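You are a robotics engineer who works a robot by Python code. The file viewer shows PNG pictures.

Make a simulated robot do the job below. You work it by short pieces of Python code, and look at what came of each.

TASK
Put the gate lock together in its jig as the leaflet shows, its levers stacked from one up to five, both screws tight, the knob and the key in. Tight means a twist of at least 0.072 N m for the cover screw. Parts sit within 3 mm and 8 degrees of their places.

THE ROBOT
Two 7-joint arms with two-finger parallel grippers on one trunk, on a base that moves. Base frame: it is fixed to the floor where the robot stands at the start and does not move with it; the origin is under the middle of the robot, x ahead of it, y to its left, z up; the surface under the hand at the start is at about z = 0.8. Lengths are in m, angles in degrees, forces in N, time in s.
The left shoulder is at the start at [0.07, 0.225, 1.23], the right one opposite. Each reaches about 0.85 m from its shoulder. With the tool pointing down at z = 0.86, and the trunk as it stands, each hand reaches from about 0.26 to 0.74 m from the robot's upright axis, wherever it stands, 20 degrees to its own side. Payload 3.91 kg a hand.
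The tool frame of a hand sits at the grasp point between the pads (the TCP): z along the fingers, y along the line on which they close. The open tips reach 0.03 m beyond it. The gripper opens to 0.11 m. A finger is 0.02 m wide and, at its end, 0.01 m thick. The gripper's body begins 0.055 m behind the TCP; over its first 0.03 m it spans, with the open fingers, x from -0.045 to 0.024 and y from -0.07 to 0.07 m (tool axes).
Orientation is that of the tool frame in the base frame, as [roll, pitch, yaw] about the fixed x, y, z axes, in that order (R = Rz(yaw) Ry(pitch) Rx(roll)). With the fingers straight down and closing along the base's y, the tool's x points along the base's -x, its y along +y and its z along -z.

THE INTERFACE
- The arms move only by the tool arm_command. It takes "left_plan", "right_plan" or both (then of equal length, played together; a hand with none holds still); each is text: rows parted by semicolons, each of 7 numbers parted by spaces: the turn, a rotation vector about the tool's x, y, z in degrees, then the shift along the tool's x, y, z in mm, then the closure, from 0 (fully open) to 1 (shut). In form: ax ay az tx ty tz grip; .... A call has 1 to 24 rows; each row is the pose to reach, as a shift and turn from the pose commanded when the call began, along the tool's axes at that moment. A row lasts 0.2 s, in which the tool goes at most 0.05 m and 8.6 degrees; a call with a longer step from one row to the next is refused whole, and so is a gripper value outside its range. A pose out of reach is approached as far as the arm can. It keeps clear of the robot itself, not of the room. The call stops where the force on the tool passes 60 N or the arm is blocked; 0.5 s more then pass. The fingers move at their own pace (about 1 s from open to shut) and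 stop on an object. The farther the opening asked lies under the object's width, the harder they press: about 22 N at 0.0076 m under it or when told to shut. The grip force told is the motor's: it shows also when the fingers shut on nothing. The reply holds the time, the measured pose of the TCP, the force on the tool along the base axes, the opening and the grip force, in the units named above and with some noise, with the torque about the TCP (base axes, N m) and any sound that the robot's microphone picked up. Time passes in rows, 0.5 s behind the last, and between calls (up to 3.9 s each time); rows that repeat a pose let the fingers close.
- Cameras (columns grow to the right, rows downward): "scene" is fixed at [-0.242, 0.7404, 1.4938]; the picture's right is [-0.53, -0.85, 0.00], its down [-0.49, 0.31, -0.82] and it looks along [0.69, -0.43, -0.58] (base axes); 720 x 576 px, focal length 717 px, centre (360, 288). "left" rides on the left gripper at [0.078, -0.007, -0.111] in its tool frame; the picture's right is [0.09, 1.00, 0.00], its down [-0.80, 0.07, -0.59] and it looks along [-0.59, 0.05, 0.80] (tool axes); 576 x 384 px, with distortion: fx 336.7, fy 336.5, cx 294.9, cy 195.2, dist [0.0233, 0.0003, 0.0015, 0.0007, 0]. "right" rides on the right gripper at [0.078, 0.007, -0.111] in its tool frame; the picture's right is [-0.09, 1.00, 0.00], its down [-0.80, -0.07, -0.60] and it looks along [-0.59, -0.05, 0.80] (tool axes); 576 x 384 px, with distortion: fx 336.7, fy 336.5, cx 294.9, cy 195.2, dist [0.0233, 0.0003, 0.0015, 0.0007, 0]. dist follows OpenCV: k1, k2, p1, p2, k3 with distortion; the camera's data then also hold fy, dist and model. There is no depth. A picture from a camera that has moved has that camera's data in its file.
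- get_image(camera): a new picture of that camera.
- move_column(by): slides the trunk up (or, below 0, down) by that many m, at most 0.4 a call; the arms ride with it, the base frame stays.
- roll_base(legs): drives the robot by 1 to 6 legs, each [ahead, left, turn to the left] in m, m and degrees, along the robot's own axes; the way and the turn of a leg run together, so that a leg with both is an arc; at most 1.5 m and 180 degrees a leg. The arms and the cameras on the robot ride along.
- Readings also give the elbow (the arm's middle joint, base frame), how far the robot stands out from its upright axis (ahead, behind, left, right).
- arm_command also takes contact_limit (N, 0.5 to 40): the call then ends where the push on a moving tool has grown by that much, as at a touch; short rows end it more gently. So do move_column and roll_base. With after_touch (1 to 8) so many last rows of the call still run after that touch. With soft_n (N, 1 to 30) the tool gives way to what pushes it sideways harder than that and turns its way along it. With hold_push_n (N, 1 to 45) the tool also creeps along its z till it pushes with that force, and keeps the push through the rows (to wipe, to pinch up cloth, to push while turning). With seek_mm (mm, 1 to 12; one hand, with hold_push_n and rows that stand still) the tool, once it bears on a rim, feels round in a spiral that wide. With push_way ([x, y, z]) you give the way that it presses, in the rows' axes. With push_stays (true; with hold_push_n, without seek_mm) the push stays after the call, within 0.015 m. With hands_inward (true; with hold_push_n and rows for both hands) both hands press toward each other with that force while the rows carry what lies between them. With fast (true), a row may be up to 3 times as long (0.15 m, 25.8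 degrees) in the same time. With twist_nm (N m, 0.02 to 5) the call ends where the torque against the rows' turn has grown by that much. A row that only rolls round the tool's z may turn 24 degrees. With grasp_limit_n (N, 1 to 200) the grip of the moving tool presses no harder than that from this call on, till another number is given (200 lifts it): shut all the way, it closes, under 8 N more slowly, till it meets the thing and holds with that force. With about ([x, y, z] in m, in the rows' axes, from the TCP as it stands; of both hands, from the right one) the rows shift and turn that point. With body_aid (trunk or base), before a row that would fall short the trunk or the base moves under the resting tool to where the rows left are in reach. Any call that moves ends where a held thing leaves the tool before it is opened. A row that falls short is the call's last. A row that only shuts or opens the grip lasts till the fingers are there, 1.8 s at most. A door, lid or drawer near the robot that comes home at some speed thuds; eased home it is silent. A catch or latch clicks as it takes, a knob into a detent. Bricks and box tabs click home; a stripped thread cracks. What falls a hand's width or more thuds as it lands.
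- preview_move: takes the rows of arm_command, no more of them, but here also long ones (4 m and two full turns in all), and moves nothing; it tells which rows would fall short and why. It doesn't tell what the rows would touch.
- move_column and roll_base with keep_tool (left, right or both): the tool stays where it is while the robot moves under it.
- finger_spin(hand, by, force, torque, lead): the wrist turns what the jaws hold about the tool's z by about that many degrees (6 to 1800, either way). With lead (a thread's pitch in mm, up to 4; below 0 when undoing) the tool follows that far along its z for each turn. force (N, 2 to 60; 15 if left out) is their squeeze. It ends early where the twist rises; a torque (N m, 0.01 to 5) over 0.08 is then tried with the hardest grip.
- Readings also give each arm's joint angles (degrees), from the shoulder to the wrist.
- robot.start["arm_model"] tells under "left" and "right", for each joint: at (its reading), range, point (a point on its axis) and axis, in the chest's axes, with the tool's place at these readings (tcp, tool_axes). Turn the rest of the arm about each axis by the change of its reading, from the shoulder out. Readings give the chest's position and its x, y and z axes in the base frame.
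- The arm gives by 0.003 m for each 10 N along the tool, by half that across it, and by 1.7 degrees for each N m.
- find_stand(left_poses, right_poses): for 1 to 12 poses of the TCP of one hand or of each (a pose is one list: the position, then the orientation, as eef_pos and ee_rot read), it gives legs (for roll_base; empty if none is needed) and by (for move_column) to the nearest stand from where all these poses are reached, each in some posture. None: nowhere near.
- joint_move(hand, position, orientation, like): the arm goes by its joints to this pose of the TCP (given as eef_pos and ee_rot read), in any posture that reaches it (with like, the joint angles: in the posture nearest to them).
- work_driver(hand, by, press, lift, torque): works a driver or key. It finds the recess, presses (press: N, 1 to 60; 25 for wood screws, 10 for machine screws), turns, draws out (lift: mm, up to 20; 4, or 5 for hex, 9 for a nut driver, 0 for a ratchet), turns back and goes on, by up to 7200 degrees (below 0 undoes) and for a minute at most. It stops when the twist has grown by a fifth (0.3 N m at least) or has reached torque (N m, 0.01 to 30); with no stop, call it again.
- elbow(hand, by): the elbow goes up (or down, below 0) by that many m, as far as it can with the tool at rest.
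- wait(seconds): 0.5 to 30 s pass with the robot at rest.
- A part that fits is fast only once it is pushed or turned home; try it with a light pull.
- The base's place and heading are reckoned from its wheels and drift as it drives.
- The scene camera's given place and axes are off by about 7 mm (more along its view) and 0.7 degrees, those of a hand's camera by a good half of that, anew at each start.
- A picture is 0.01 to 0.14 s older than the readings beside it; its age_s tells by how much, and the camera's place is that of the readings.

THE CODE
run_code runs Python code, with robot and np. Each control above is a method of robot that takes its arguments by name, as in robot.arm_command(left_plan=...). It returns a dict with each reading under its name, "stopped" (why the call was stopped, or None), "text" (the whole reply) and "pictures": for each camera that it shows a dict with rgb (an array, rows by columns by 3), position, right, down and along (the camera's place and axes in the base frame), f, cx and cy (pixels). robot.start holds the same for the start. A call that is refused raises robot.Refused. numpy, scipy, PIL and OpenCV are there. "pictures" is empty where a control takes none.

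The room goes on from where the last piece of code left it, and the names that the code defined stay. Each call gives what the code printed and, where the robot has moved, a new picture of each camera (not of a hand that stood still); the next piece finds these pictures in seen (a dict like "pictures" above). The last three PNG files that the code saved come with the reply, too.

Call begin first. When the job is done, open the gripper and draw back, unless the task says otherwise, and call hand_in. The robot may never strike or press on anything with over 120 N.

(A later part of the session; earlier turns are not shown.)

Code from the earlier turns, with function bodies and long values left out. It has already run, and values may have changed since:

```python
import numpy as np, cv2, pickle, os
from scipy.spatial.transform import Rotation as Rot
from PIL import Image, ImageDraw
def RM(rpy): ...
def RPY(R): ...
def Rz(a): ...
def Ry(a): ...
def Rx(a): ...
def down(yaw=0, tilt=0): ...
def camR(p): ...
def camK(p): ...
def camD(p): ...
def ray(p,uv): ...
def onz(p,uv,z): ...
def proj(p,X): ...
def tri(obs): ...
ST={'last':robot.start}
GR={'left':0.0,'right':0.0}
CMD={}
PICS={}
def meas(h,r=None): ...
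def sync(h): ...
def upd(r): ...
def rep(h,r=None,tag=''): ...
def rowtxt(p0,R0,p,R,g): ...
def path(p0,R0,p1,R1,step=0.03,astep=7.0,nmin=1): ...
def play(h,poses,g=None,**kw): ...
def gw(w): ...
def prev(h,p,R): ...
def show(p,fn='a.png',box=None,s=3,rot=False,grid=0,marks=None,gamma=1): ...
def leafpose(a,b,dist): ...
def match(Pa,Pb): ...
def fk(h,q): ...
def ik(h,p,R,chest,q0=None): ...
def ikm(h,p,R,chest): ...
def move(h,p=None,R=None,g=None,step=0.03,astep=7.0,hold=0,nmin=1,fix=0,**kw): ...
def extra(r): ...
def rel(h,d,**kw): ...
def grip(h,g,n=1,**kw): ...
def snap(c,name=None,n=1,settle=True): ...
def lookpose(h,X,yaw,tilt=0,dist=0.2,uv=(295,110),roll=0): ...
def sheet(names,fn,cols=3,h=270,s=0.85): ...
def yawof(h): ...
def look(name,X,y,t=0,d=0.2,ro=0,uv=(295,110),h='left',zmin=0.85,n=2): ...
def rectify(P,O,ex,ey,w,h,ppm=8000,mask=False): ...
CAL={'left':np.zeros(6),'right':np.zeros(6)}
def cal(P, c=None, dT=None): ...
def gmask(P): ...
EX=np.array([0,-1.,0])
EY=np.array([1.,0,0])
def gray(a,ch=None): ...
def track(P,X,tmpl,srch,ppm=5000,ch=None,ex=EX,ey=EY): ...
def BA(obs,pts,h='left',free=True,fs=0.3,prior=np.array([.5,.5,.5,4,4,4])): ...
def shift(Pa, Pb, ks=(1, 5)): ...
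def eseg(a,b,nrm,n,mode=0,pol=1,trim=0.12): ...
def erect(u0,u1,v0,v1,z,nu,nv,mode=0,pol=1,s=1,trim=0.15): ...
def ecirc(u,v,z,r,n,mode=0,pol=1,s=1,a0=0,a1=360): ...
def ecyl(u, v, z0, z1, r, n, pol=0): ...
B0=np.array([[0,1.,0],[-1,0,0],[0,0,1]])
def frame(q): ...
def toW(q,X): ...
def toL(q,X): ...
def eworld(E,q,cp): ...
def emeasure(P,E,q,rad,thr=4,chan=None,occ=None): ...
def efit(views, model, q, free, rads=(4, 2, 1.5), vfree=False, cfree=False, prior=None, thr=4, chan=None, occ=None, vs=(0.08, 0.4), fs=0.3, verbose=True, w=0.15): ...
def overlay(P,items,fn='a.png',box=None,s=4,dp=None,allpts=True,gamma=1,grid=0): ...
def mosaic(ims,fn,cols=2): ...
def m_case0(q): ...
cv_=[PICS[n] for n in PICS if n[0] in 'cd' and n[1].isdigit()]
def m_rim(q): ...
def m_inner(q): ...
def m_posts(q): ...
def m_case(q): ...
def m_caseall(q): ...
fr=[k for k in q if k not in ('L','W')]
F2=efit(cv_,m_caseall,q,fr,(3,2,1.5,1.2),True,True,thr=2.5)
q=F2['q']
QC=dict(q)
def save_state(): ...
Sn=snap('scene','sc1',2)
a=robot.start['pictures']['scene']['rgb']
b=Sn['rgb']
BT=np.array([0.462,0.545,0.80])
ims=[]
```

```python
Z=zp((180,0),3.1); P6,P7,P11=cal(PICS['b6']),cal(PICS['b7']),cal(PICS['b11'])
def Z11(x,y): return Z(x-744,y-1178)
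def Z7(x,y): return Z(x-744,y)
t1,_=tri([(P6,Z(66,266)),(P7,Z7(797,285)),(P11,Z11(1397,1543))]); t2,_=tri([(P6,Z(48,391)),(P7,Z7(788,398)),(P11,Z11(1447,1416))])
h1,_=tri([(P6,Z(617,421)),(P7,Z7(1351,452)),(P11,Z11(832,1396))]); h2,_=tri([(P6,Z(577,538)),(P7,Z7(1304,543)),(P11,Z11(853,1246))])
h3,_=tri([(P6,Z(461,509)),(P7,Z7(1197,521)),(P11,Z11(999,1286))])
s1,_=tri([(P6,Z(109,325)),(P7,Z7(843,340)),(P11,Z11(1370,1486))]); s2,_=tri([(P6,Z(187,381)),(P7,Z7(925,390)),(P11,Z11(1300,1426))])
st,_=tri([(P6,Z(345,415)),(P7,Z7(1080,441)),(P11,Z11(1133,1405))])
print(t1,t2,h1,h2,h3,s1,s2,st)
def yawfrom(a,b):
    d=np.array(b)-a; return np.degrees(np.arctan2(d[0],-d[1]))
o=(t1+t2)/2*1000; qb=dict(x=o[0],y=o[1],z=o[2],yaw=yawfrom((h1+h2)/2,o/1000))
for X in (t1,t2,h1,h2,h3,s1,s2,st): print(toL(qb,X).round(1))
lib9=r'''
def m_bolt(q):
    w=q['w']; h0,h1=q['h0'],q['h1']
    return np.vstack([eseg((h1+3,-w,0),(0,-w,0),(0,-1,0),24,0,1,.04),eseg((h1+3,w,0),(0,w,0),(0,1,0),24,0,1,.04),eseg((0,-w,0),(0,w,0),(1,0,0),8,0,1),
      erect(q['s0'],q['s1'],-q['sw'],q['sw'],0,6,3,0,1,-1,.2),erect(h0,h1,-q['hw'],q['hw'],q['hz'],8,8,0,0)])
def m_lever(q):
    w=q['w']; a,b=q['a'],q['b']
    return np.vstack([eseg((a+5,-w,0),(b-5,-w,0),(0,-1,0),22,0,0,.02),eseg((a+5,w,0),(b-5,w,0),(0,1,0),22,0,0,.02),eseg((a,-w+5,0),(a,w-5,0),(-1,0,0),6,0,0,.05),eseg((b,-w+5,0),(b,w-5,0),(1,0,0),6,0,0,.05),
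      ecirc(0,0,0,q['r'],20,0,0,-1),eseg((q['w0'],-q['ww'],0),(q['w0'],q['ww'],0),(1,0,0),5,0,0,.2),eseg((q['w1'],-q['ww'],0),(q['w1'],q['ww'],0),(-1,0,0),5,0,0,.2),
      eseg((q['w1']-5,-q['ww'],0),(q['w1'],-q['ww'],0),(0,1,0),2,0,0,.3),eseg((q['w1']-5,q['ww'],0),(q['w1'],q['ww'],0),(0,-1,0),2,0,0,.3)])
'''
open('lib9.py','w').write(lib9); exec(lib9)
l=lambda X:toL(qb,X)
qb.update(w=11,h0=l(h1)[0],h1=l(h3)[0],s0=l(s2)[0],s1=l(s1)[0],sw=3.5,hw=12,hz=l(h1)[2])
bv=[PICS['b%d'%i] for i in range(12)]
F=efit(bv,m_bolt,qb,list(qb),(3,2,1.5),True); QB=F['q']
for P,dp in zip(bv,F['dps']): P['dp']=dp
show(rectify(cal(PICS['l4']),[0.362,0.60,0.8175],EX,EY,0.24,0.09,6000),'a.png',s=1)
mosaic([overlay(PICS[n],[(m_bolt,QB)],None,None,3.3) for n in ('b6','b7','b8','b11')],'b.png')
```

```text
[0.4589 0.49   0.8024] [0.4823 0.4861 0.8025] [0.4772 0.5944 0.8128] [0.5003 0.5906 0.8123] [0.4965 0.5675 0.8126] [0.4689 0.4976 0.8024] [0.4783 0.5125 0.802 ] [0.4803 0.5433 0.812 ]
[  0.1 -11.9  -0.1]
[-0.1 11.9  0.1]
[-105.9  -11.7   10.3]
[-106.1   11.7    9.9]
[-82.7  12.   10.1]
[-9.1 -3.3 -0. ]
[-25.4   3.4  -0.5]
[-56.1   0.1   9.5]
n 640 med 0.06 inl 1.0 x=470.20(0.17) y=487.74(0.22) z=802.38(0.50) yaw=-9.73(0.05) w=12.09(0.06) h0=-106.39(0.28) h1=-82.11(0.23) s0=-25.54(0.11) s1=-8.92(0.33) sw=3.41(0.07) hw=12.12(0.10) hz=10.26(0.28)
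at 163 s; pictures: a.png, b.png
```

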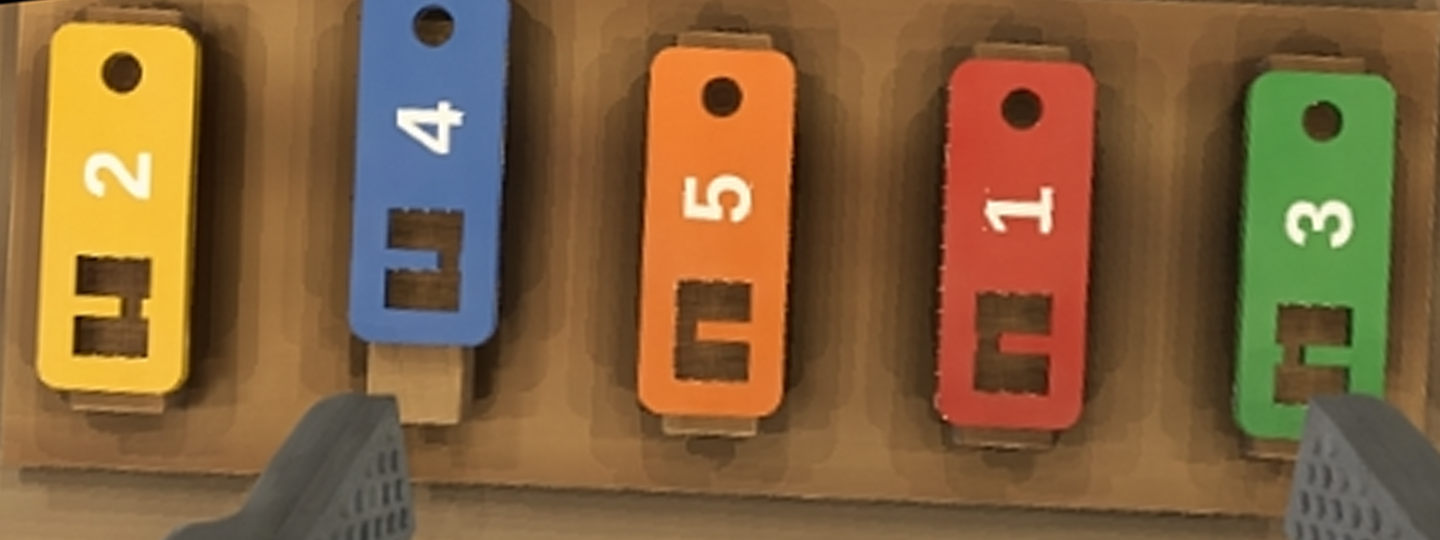

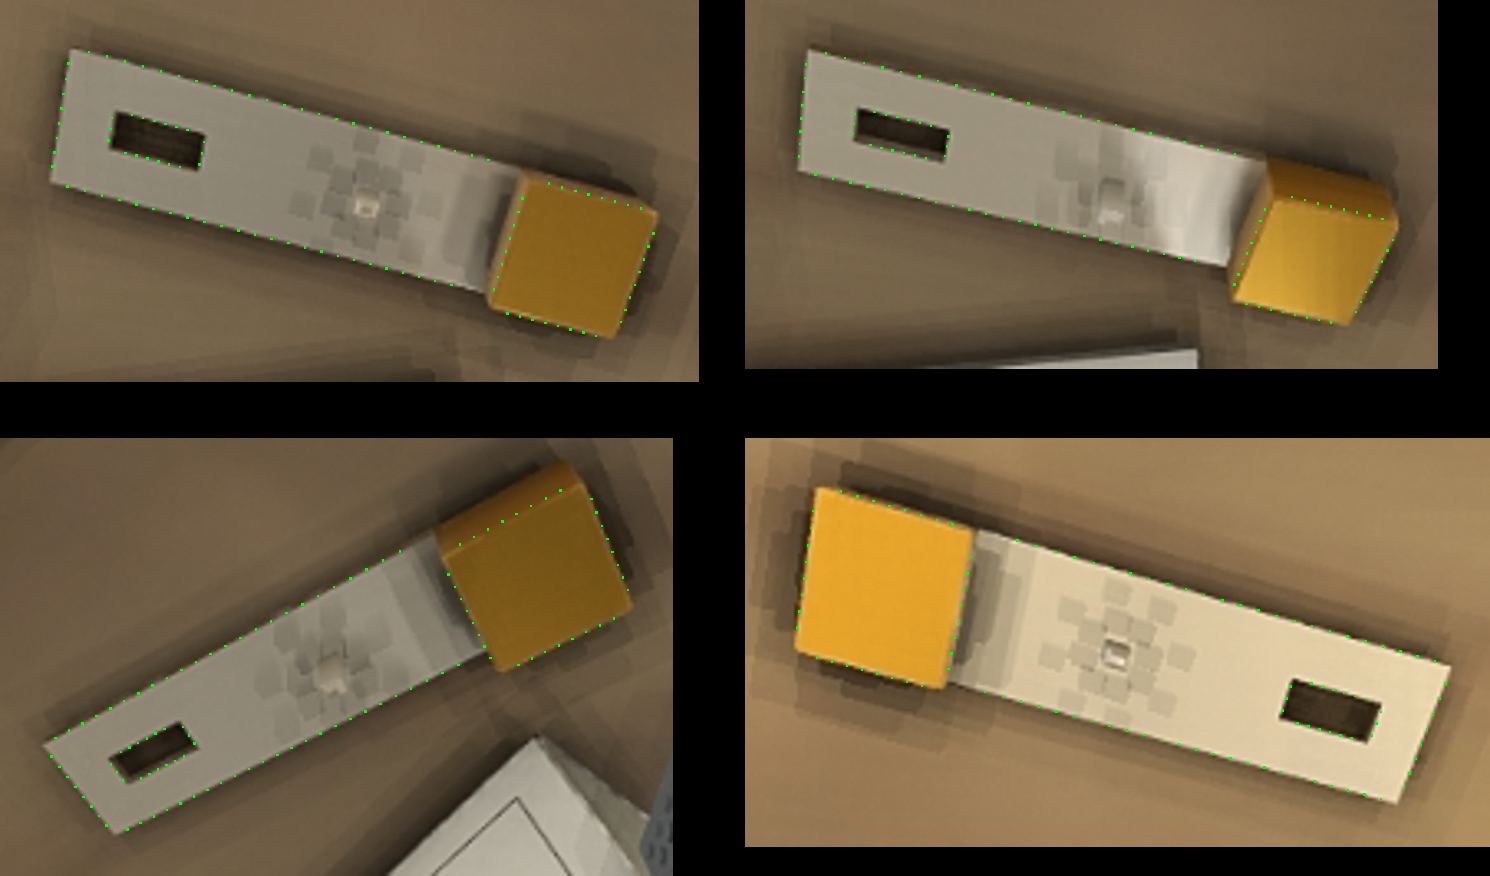

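```python
ql0=dict(w=12,a=-53,b=8.3,r=3.4,w0=-47.7,w1=-30.7,ww=6.2)
lv=[PICS['l%d'%i] for i in range(15)]+[PICS['s0']]
hole={2:(121,72),4:(433,25),5:(722,96),1:(1021,108),3:(1322,120)}
QL={}
for k,(a,b) in hole.items():
    X=np.array([0.362,0.60,0.8175])+EX*(a-720)/6000+EY*(270-b)/6000
    QL[k]=dict(ql0,x=X[0]*1000,y=X[1]*1000,z=817.5,yaw=88.0)
# joint model of all five for the view poses
def m_lev5(q):
    o=[]
    for k in range(1,6):
        E=m_lever(q); R=Rz(q['t%d'%k]); E[:,:3]=E[:,:3]@R.T+[q['u%d'%k],q['v%d'%k],0]; E[:,3:6]=E[:,3:6]@R.T; E[:,6:9]=E[:,6:9]@R.T; o.append(E)
    return np.vstack(o)
q5=dict(ql0,x=0,y=0,z=817.5,yaw=0)
for k in QL: q5.update({'u%d'%k:-QL[k]['y'],'v%d'%k:QL[k]['x'],'t%d'%k:88.0})
F=efit(lv,m_lev5,q5,[k for k in q5 if k not in ('x','y','yaw')],(4,3,2,1.5),True,True,thr=3); q5=F['q']
for P,dp in zip(lv,F['dps']): P['dp']=dp
for k in QL: QL[k]=dict({j:q5[j] for j in ql0},x=q5['v%d'%k],y=-q5['u%d'%k],z=q5['z'],yaw=q5['t%d'%k])
calL=F['c']; print(CAL['left'],calL)
move('left',[0.44,0.55,0.92],down(0))
def toolcam(h):
    o,C=TOFF[h]; P=dict(hand=h,fu=(o,C),f=336.7,fy=336.5,cx=294.9,cy=195.2,dist=np.array([0.0233,0.0003,0.0015,0.0007,0])); return cal(P)
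ims=[]
for w in (0.11,0.06,0.03,0.0):
    grip('left',gw(w)); P=snap('left','f%d'%(w*1000),2); print(w,P['w'],ST['last']['left_grip_force'])
    T=toolcam('left'); mk=[]
    for s in (-1,1):
        y0=s*P['w']/2; y1=y0+s*0.01
        mk.append(proj(T,np.array([[.01,y0,-.04],[.01,y0,.03],[-.01,y0,.03],[-.01,y0,-.04]]))); mk.append(proj(T,np.array([[.01,y0,.03],[.01,y1,.03],[.01,y1,0]])))
    c0=proj(T,np.array([0,0,0.03]))[0]
    ims.append(show(P,None,(c0-190,110,c0+190,280),3.9,marks=mk))
mosaic(ims[:2],'a.png',1); mosaic(ims[2:],'b.png',1)
```

```text
n 3122 med 0.07 inl 0.99 w=11.85(0.08) a=-52.26(0.34) b=7.89(0.07) r=3.29(0.03) w0=-46.73(0.30) w1=-30.19(0.20) ww=6.22(0.06) z=817.51(0.54) u2=-697.84(0.76) v2=394.25(0.42) t2=87.38(0.20) u4=-646.62(0.44) v4=401.75(0.36) t4=87.42(0.18) u5=-599.30(0.19) v5=389.88(0.24) t5=87.43(0.17) u1=-550.06(0.25) v1=387.68(0.24) t1=87.45(0.17) u3=-500.80(0.54) v3=385.48(0.30) t3=87.45(0.18) cal [-0.2648 -0.0987 -0.1729 -0.0152 -5.0715  3.6194] [0.0593 0.0804 0.1383 0.2138 0.4666 1.4547]
[-0.2893  0.0317 -0.3584 -0.3055 -4.5713  0.6619] [-0.2648 -0.0987 -0.1729 -0.0152 -5.0715  3.6194]
OFF by 0.0162 71.92 [109.9, 67.0, -145.0, 93.0, -48.1, 8.8, -173.3] ['left hand out of reach, approached as far as the arm can: row 1 (row 1: joint 3, 7 at its end (1 is at the shoulder); short by 0.002 m and 7.0 degrees)']
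0.11 0.1102 0.0
0.06 0.0599 0.0
0.03 0.0299 0.1
0.0 0.0 17.2
at 172 s; pictures: scene, left, a.png, b.png
```

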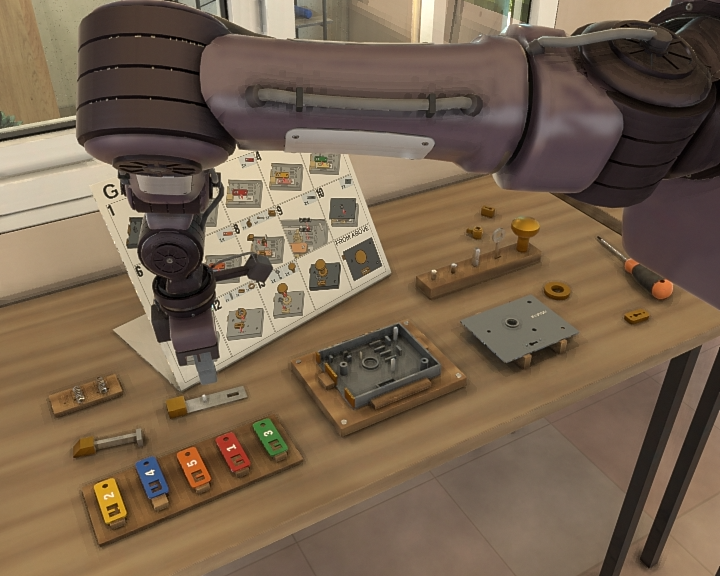

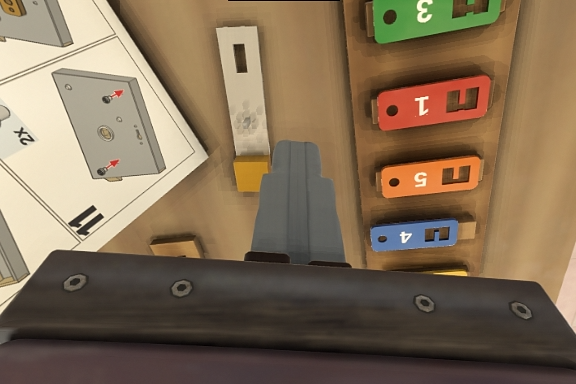

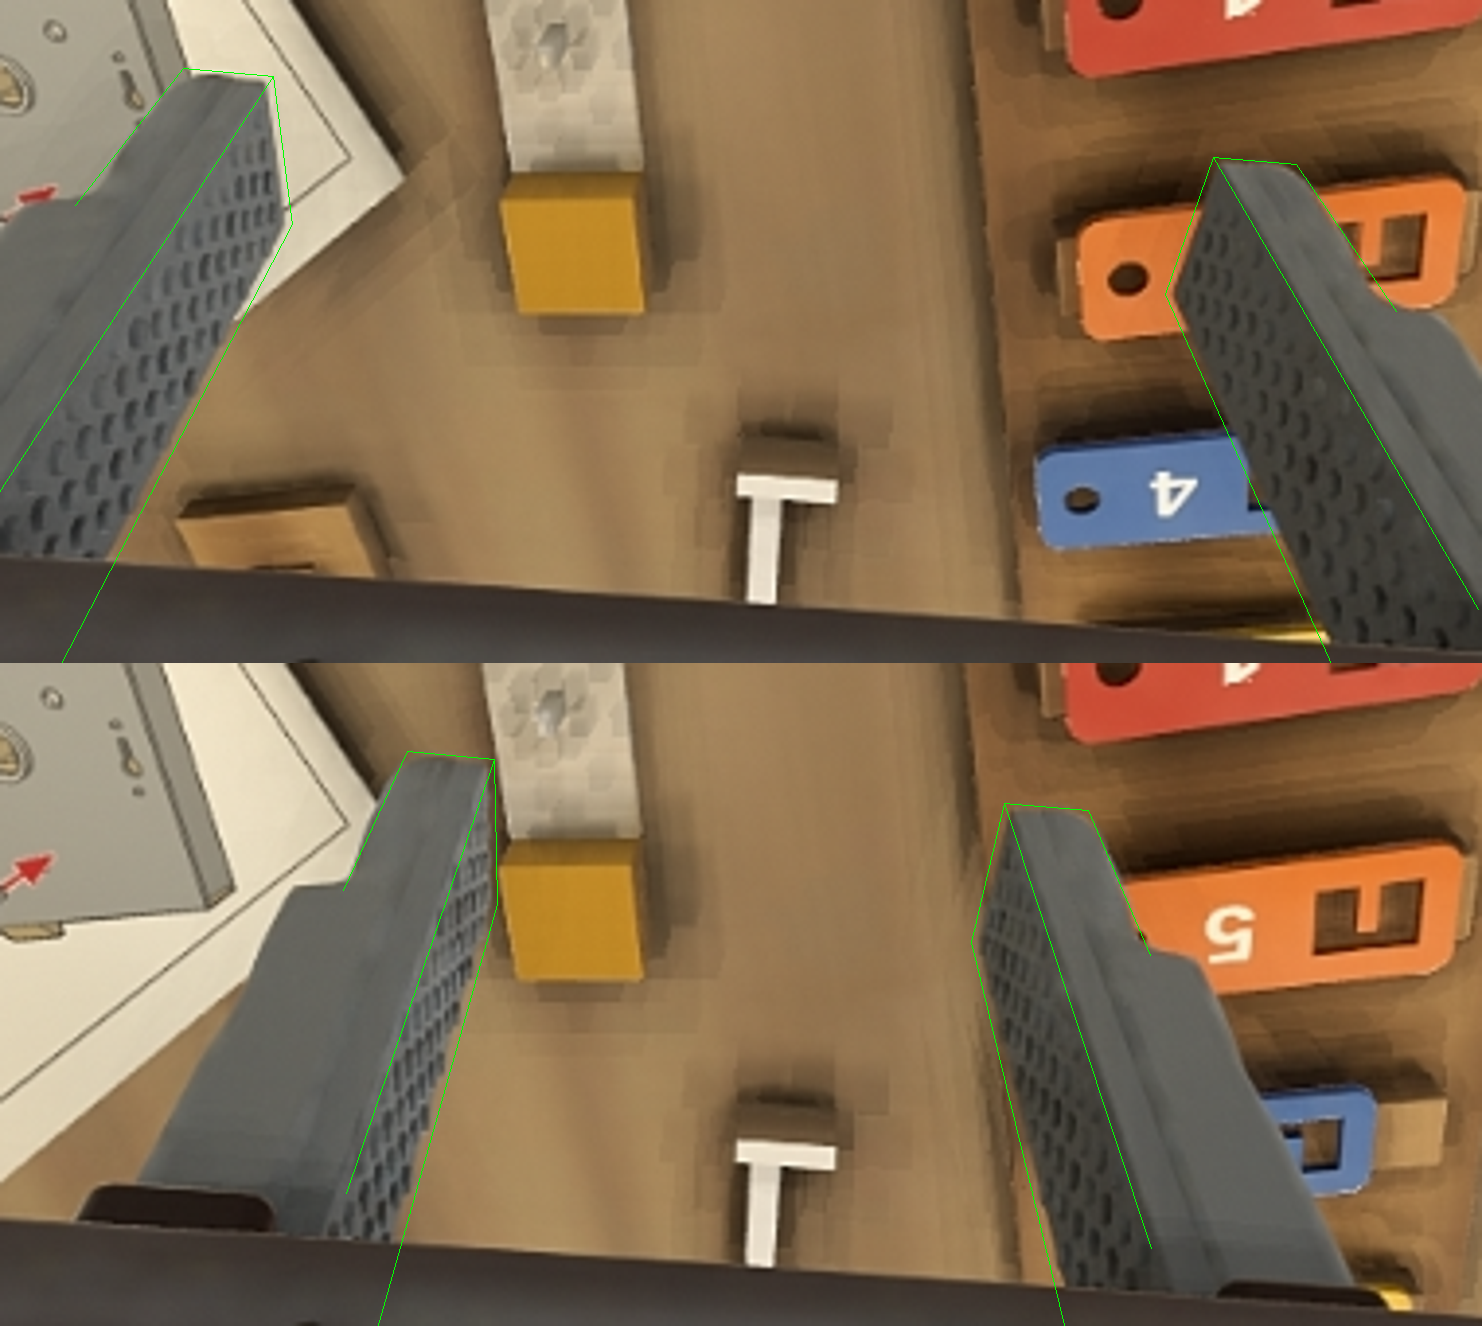

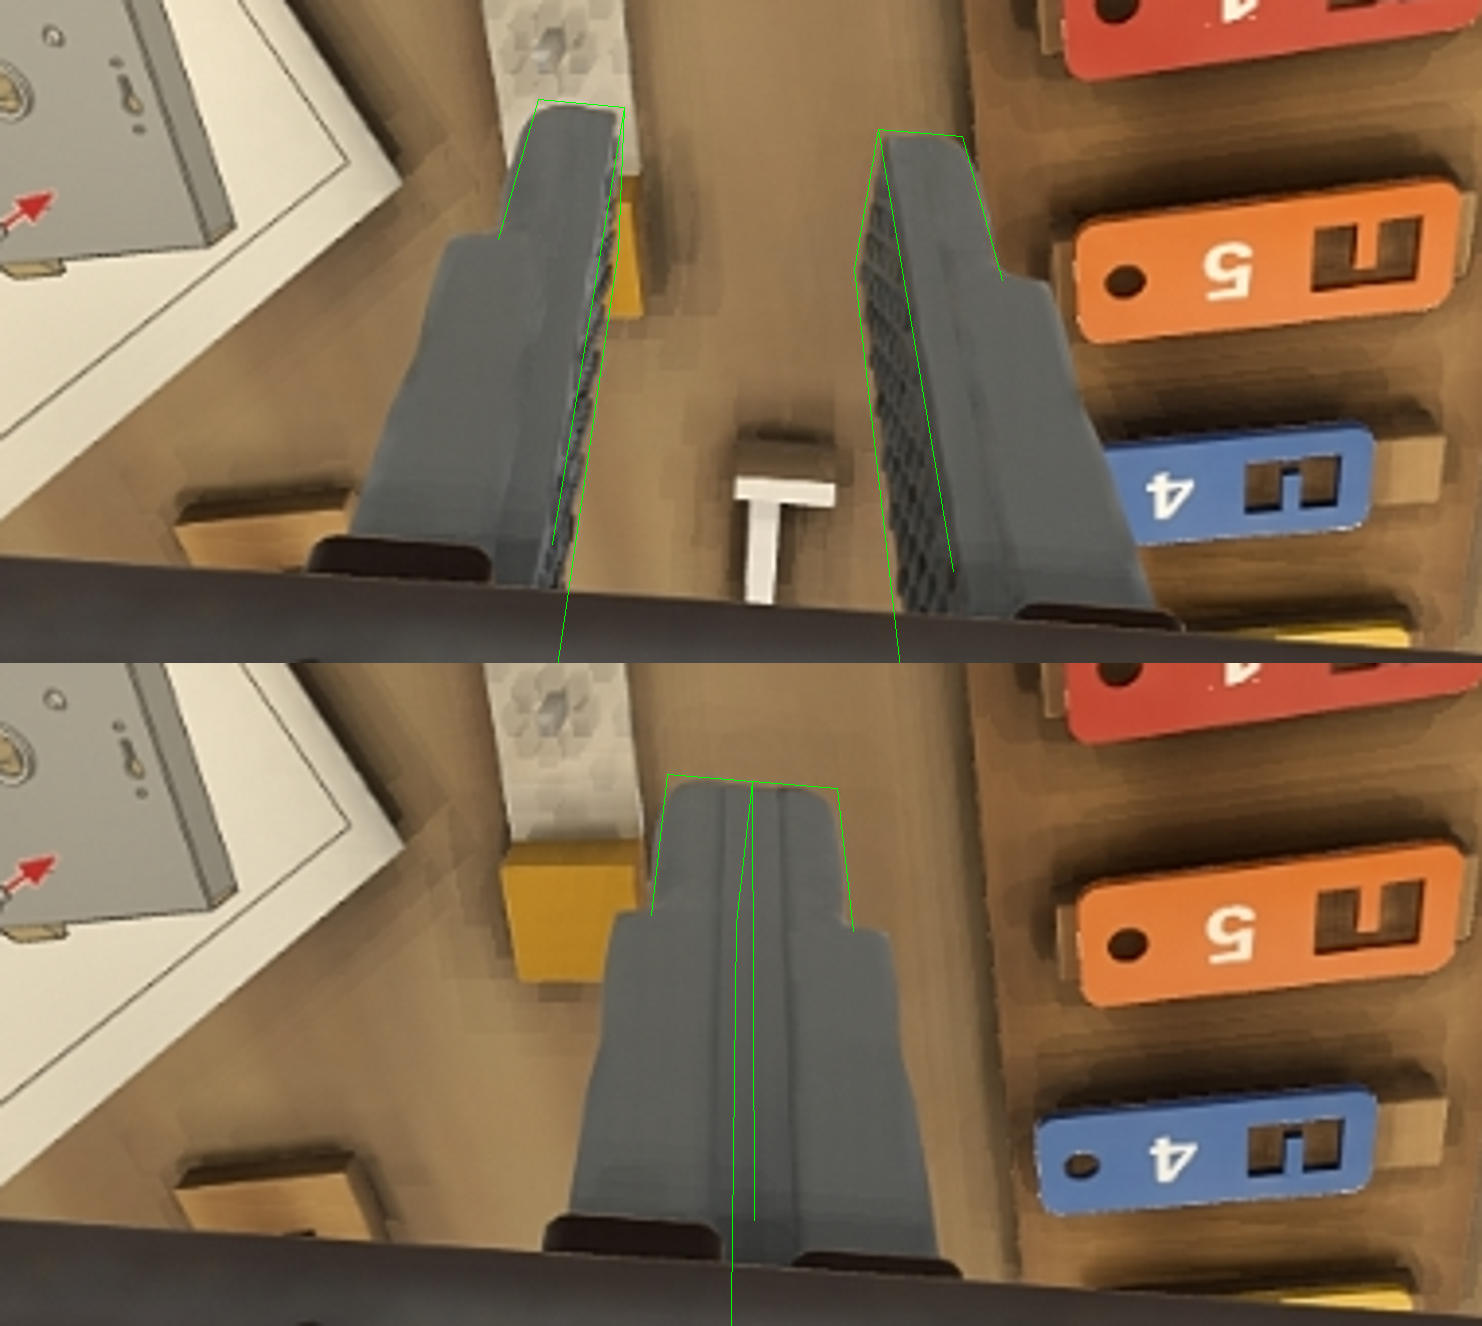

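```python
lib10=r'''
def toolcam(h):
    o,C=TOFF[h]; P=dict(hand=h,fu=(o,C),f=336.7,fy=336.5,cx=294.9,cy=195.2,dist=np.array([0.0233,0.0003,0.0015,0.0007,0])); return cal(P)
_MC={}
def gmask(P):
    h=P.get('hand')
    if h is None: return np.full(P['rgb'].shape[:2],255,np.uint8)
    key=(h,round(P['w'],4),tuple(np.round(CAL[h],1)))
    if key in _MC: return _MC[key]
    m=np.full((384,576),255,np.uint8); m[:3]=0; m[:,:2]=0; m[:,-2:]=0; T=toolcam(h)
    for s in (-1,1):
        for z0,z1,t in ((0.03,-0.002,0.0102),(0.001,-0.06,0.0155)):
            pts=np.array([[x,s*(P['w']/2+y),z] for x in (-.0102,.0102) for y in (-0.0002,t) for z in (z0,z1)])
            cv2.fillConvexPoly(m,cv2.convexHull(np.round(proj(T,pts)).astype(np.int32)),0)
    pl=[(0,236),(576,264),(576,384),(0,384)] if h=='left' else [(0,250),(576,222),(576,384),(0,384)]
    cv2.fillPoly(m,[np.array(pl,np.int32)],0); _MC[key]=m
    return m
def path(p0,R0,p1,R1,step=0.03,astep=7.0,nmin=1,h=None):
    # turn about the upright axis first resolved by the wrist's range; lean is blended
    ya=lambda R:np.degrees(np.arctan2(-R[0,1],R[1,1]))
    if h and R0[2,2]<-0.5 and R1[2,2]<-0.5:
        y0,y1=ya(R0),ya(R1); dy=(y1-y0+180)%360-180; sg=1 if h=='left' else -1; q7=ST['last'][h+'_joint angles'][6]
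        if abs(q7+sg*dy)>200: dy-=360*np.sign(dy)
        L0,L1=Rz(-y0)@R0,Rz(-y1)@R1; rv=Rot.from_matrix(L0.T@L1).as_rotvec()
        tot=np.hypot(dy,np.degrees(np.linalg.norm(rv)))*(1.15 if abs(dy)>1 and np.linalg.norm(rv)>0.02 else 1)
        n=int(max(nmin,np.ceil(np.linalg.norm(p1-p0)/step-1e-6),np.ceil(tot/astep-1e-6)))
        return [(p0+(p1-p0)*i/n,Rz(y0+dy*i/n)@L0@Rot.from_rotvec(rv*i/n).as_matrix()) for i in range(1,n+1)]
    rv=Rot.from_matrix(R0.T@R1).as_rotvec()
    n=int(max(nmin,np.ceil(np.linalg.norm(p1-p0)/step-1e-6),np.ceil(np.degrees(np.linalg.norm(rv))/astep-1e-6)))
    return [(p0+(p1-p0)*i/n, R0@Rot.from_rotvec(rv*i/n).as_matrix()) for i in range(1,n+1)]
def play(h,poses,g=None,**kw):
    if g is not None: GR[h]=g
    r=None; i=0
    while i<len(poses):
        p0,R0=CMD[h]; ch=[]
        for p,R in poses[i:i+24]:
            if Rot.from_matrix(R0.T@R).magnitude()>np.radians(165): break
            ch.append((p,R))
        i+=len(ch)
        plan='; '.join(rowtxt(p0,R0,p,R,GR[h]) for p,R in ch)
        r=upd(robot.arm_command(**{h+'_plan':plan},**kw))
        if r['stopped'] or any(k in kw for k in ('hold_push_n','soft_n')):
            sync(h)
            if r['stopped']: break
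        else: CMD[h]=ch[-1]
    return r
def move(h,p=None,R=None,g=None,step=0.03,astep=7.5,hold=0,nmin=1,**kw):
    sync(h); p0,R0=CMD[h]
    p=p0 if p is None else np.array(p,float); R=R0 if R is None else R
    ps=path(p0,R0,p,R,step,astep,nmin,h); ps+= [ps[-1]]*hold
    r=play(h,ps,g,**kw)
    pm,Rm=meas(h); e=np.linalg.norm(pm-p); a=np.degrees(Rot.from_matrix(Rm.T@R).magnitude())
    if r['stopped'] and 'contact_limit' not in kw: print('STOPPED',r['stopped'])
    ex=extra(r)
    if ex and not r['stopped']: print('NOTE',ex)
    if not r['stopped'] and (e>0.005 or a>2): print('OFF by',round(e,4),round(a,2), r[h+'_joint angles'])
    sync(h)
    return r
def tp(P):
    Q=cal(P); T=toolcam(P['hand']); R=camR(Q)@camR(T).T
    return Q['position']-R@T['position'],R
def goto(P,p,R=None,**kw):
    # move so that the tool, as placed by picture P (taken at the present pose), comes to p,R
    h=P['hand']; pt,Rt=tp(P); pm,Rm=meas(h)
    return move(h,pm+(np.array(p)-pt),Rm if R is None else Rm@(Rt.T@R),**kw)
def loc(P,model=None,q=None,rads=(3,2,1.2),occ=None,verbose=False,vs=(0.07,0.45),thr=2.5):
    P.pop('dp',None)
    F=efit([P],model or m_case,q or QC,[],rads,True,thr=thr,occ=occ,verbose=False,vs=vs); P['dp']=F['dps'][0]
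    if verbose: print('loc n',len(F['res']),'med %.2f inl %.2f'%(np.median(F['res']),np.mean(F['res']<0.5)),P['dp'].round(2))
    return F
def qfrom(q,o,R):
    M=R@B0.T; yaw=np.degrees(np.arctan2(M[1,0]-M[0,1],M[0,0]+M[1,1]))
    for _ in range(3):
        a=Rot.from_matrix((Rz(yaw)@B0).T@R).as_euler('XYZ',degrees=True); yaw+=a[2]
    return dict(q,x=o[0]*1000,y=o[1]*1000,z=o[2]*1000,yaw=yaw,rx=a[0],ry=a[1])
def inhand(P,q):
    p,R=tp(P); o,Rq=frame(q); return R.T@(o-p),R.T@Rq
def carried(P,q,G):
    p,R=tp(P); return qfrom(q,p+R@G[0],R@G[1])
def toolfor(qt,G):
    o,Rq=frame(qt); R=Rq@G[1].T; return o-R@G[0],R
def incase(q,u,v,z,yaw=0):
    o=toW(QC,[u,v,z])*1000; return dict(q,x=o[0],y=o[1],z=o[2],yaw=QC['yaw']+yaw,rx=0,ry=0)
def relcase(q):
    return np.r_[toL(QC,frame(q)[0]),(q['yaw']-QC['yaw']+180)%360-180,q.get('rx',0),q.get('ry',0)].round(2)
def fitpose(P,model,q,rads=(3,2,1.2),sig=(2,2,0.5,2,0.5,0.5),verbose=True,**kw):
    q=dict(q); q.setdefault('rx',0); q.setdefault('ry',0); ks=['x','y','z','yaw','rx','ry']
    return efit(P if isinstance(P,list) else [P],model,q,ks,rads,prior={k:(q[k],s) for k,s in zip(ks,sig)},verbose=verbose,**kw)['q']
def boxmask(P,q,boxes,grow=2):
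    m=np.full(P['rgb'].shape[:2],255,np.uint8); Q=cal(P)
    for u0,u1,v0,v1,z0,z1 in boxes:
        X=toW(q,[[u,v,z] for u in (u0,u1) for v in (v0,v1) for z in (z0,z1)])
        cv2.fillConvexPoly(m,cv2.convexHull(np.round(proj(Q,X)).astype(np.int32)),0)
    return cv2.erode(m,np.ones((2*grow+1,2*grow+1),np.uint8))
def repose(h,like,p=None,R=None,tol=0.06):
    r=ST['last']; ch=np.array(r['chest position']); q0=np.array(r[h+'_joint angles']); pm,Rm=meas(h)
    p=pm if p is None else np.array(p); R=Rm if R is None else R
    r=upd(robot.joint_move(hand=h,position=[float(x) for x in p],orientation=[float(x) for x in RPY(R)],like=[float(x) for x in like])); sync(h)
    print('posture',r[h+'_joint angles'],r[h+'_elbow'],extra(r))
def F_(h='left'): return np.array(ST['last'][h+'_wrist_force'])
def force(h='left',t=0.6):
    r=upd(robot.wait(seconds=t)); return np.array(r[h+'_wrist_force'])
'''
open('lib10.py','w').write(lib10); exec(lib10)
F=efit(lv,m_lev5,q5,[k for k in q5 if k not in ('x','y','yaw')],(2,1.5),True,False,thr=3); q5=F['q']
for P,dp in zip(lv,F['dps']): P['dp']=dp
for k in QL: QL[k]=dict({j:q5[j] for j in ql0},x=q5['v%d'%k],y=-q5['u%d'%k],z=q5['z'],yaw=q5['t%d'%k])
save_state()
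move('left',[0.42,0.55,0.95],down(-200),g=gw(0.036)); move('left',[0.42,0.55,0.95],down(-100)); print(ST['last']['left_joint angles'])
r=upd(robot.elbow(hand='left',by=-0.05)); print(r['left_joint angles'],r['left_elbow'])
pg=toW(QB,[-94.2,0,1.5+30]); move('left',pg+[0,0,0.03],down(QB['yaw'])); print(ST['last']['left_joint angles'])
P=snap('left','h',2); qb=fitpose(P,m_bolt,QB); print(toL(qb,tp(P)[0])); overlay(P,[(m_bolt,qb)],'a.png',s=5)
```

```text
n 3116 med 0.07 inl 0.99 w=12.01(0.03) a=-52.97(0.10) b=7.99(0.05) r=3.33(0.02) w0=-47.39(0.09) w1=-30.60(0.07) ww=6.31(0.04) z=817.61(0.36) u2=-699.60(0.24) v2=394.27(0.17) t2=87.60(0.12) u4=-647.70(0.17) v4=402.07(0.17) t4=87.65(0.09) u5=-599.68(0.13) v5=390.23(0.15) t5=87.65(0.07) u1=-549.76(0.14) v1=388.18(0.15) t1=87.66(0.07) u3=-499.81(0.19) v3=386.15(0.15) t3=87.65(0.10) 
[97.4, 75.7, -116.9, 97.5, -70.2, -0.8, 11.4]
[97.4, 75.6, -116.9, 97.5, -70.2, -0.8, 11.2] [0.163, 0.6302, 1.3116]
[76.2, 59.3, -106.6, 68.2, -60.7, 3.4, 91.6]
n 59 med 0.09 inl 0.95 x=469.77(0.18) y=487.69(0.11) z=802.64(0.25) yaw=-9.95(0.27) rx=0.02(0.45) ry=-0.09(0.39) 
[-94.0889   0.1267  60.9458]
at 184 s; pictures: scene, left, a.png
```

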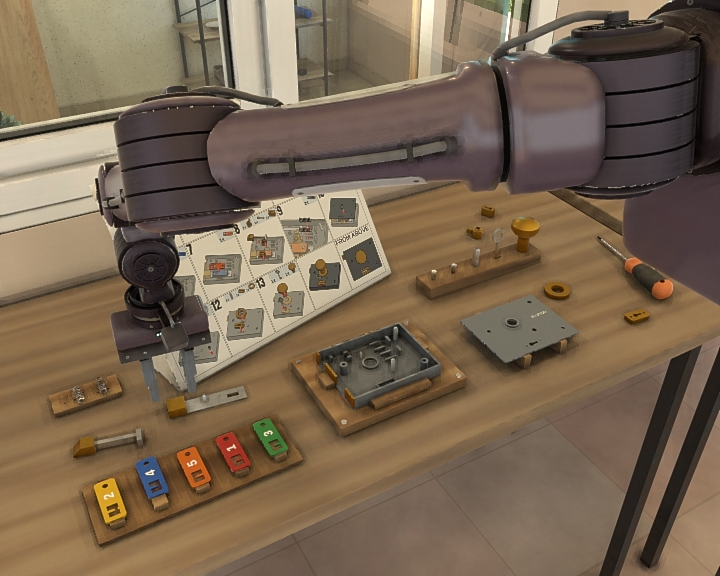

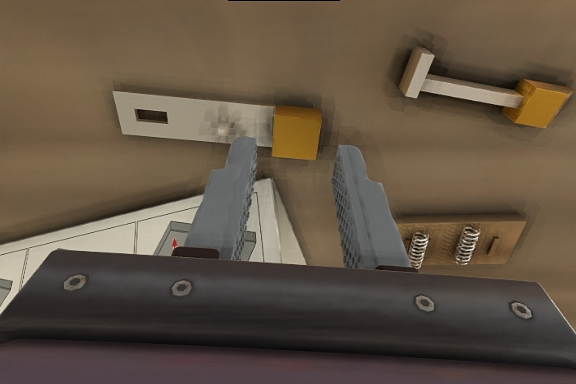

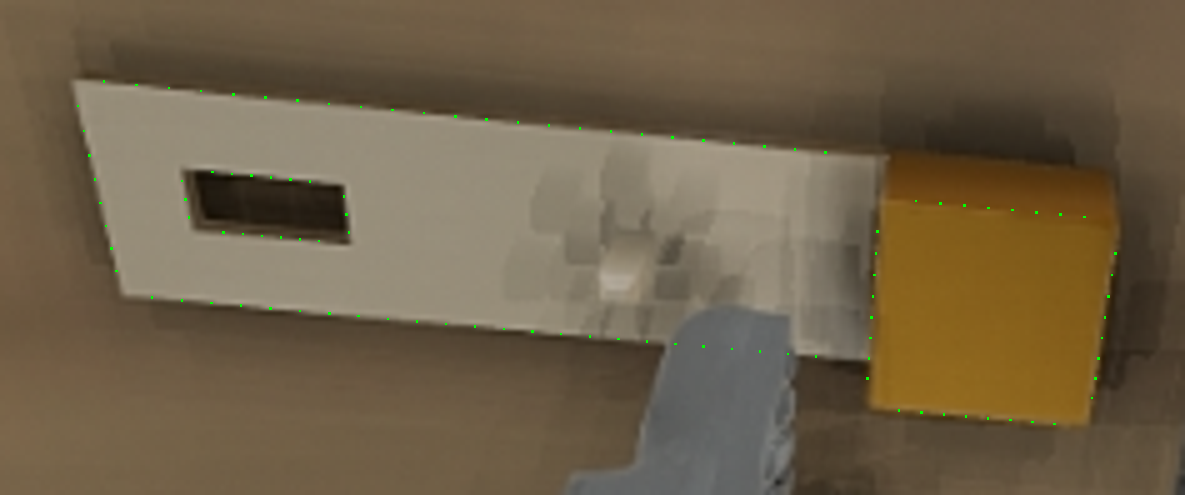

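```python
goto(P,toW(qb,[-94.2,0,45]),down(qb['yaw']))
P=snap('left','h',2); qb=fitpose(P,m_bolt,qb); print(toL(qb,tp(P)[0]))
r=goto(P,toW(qb,[-94.2,0,32]),down(qb['yaw']),step=0.003,contact_limit=4); rep('left')
P=snap('left','h',2); qb=fitpose(P,m_bolt,qb); print(toL(qb,tp(P)[0]))
if not r['stopped']:
    r=grip('left',1.0); rep('left')
    P=snap('left','h0',2); qb=fitpose(P,m_bolt,qb); G0=inhand(P,qb); print(G0[0])
    rel('left',[0,0,0.07],step=0.015); rep('left')
    P=snap('left','h1',2); qb=fitpose(P,m_bolt,carried(P,qb,G0),sig=(1,1,.5,1,1,1)); G=inhand(P,qb); print(G[0],Rot.from_matrix(G0[1].T@G[1]).as_rotvec(degrees=True))
    overlay(P,[(m_bolt,qb)],'a.png',s=5)
```

```text
n 52 med 0.1 inl 0.94 x=468.74(0.20) y=488.00(0.20) z=802.59(0.33) yaw=-9.77(0.32) rx=-0.11(0.44) ry=-0.09(0.44) 
[-94.6113   0.3529  44.1343]
 left pos [0.4873, 0.5797, 0.8356] rot [179.8, 0.1, 170.4] F [-0.2, -0.4, 0.5] T [0.01, -0.02, 0.0] w 0.036 gf 0.1 stop None {}
n 56 med 0.1 inl 0.95 x=469.89(0.17) y=487.42(0.12) z=802.12(0.22) yaw=-10.08(0.29) rx=-0.09(0.43) ry=-0.35(0.37) 
[-93.8014  -0.0452  33.9685]
 left pos [0.4874, 0.5803, 0.8359] rot [179.9, 0.0, 170.4] F [0.6, -0.3, 0.4] T [0.03, 0.02, 0.0] w 0.0236 gf 22.1 stop None {}
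n 44 med 0.12 inl 1.0 x=471.02(0.26) y=487.17(0.32) z=802.34(0.45) yaw=-9.95(0.35) rx=0.00(0.44) ry=-0.36(0.44) 
[-0.0002 -0.0948  0.034 ]
 left pos [0.485, 0.5792, 0.9059] rot [179.8, 0.0, 170.4] F [-0.5, 0.0, -0.6] T [-0.01, -0.03, 0.02] w 0.0236 gf 22.6 stop None {}
n 39 med 0.13 inl 1.0 x=469.56(0.25) y=486.12(0.30) z=871.33(0.43) yaw=-9.92(0.47) rx=0.31(0.70) ry=-0.27(0.64) 
[-0.0002 -0.0948  0.0339] [0.3096 0.0061 0.0257]
at 190 s; pictures: scene, left, a.png
```

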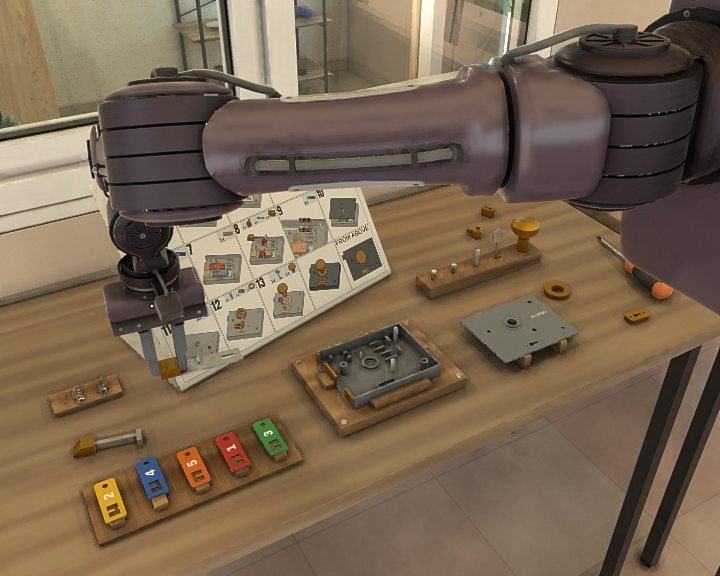

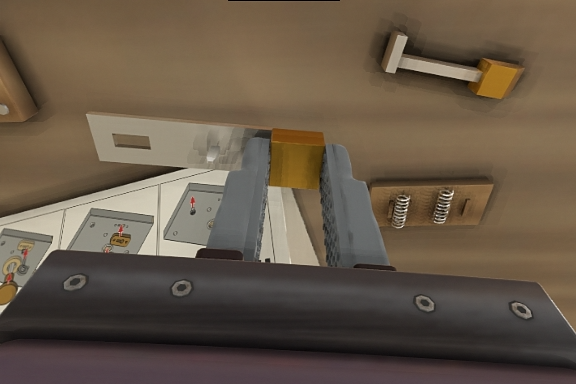

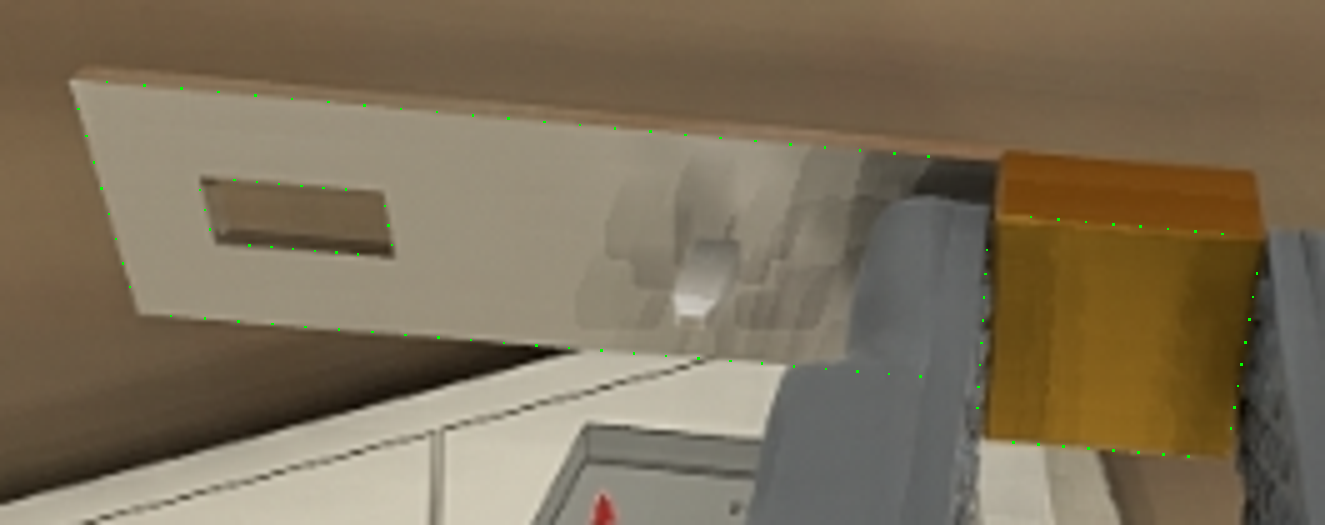

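```python
QB.update(w=12.02,h0=-106.05,h1=-81.9,s0=-25.4,s1=-8.9,sw=3.4,hw=12.05,hz=10.2)
P=PICS['h1']; qb=fitpose(P,m_bolt,carried(P,QB,G),sig=(1,1,1,1,1,1)); G=inhand(P,qb); print(G[0])
BOLTBOX=[(-106,-82,-12,12,-3,10.5),(-82,0,-12,12,-3,0),(-58,-54,-2,2,0,10)]
def see(model,q,G,boxes,h='left',sig=(.7,.7,.4,1,.5,.5),ref=None,refocc=None,v=False,name='h',**kw):
    P=snap(h,name,2); qq=carried(P,q,G)
    def occ(P_,q_):
        m=boxmask(P,qq,boxes)
        return m if refocc is None else m&boxmask(P,QC,refocc,1)
    loc(P,model=ref,occ=occ,verbose=v)
    qq=fitpose(P,model,carried(P,q,G),sig=sig,verbose=v,rads=(2,1.2),**kw)
    return P,qq,inhand(P,qq)
qt=incase(QB,35.8,-18,15); p,R=toolfor(qt,G); print(p,RPY(R))
move('left',p+[0,0,0.02],R); move('left',p,R,step=0.01)
P,qb,G=see(m_bolt,QB,G,BOLTBOX,v=True); print(relcase(qb),G[0])
overlay(P,[(m_caseall,QC),(m_bolt,qb)],'a.png',(40,0,400,260),4)
```

```text
n 39 med 0.16 inl 0.97 x=469.38(0.35) y=486.41(0.46) z=871.73(0.67) yaw=-9.96(0.49) rx=0.51(0.72) ry=-0.27(0.67) 
[ 0.0001 -0.0945  0.0335]
[0.3851 0.3732 0.8846] [179.51    -0.572  178.0614]
loc n 234 med 0.10 inl 0.95 [ 0.01 -0.    0.03 -0.42  0.19  0.22]
n 44 med 0.12 inl 0.98 x=382.99(0.23) y=280.65(0.23) z=850.70(0.35) yaw=-2.41(0.33) rx=-0.20(0.43) ry=0.11(0.43) 
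[ 34.14 -16.58  15.45  -0.09  -0.2    0.11] [ 0.0001 -0.0944  0.0334]
at 194 s; pictures: scene, left, a.png
```

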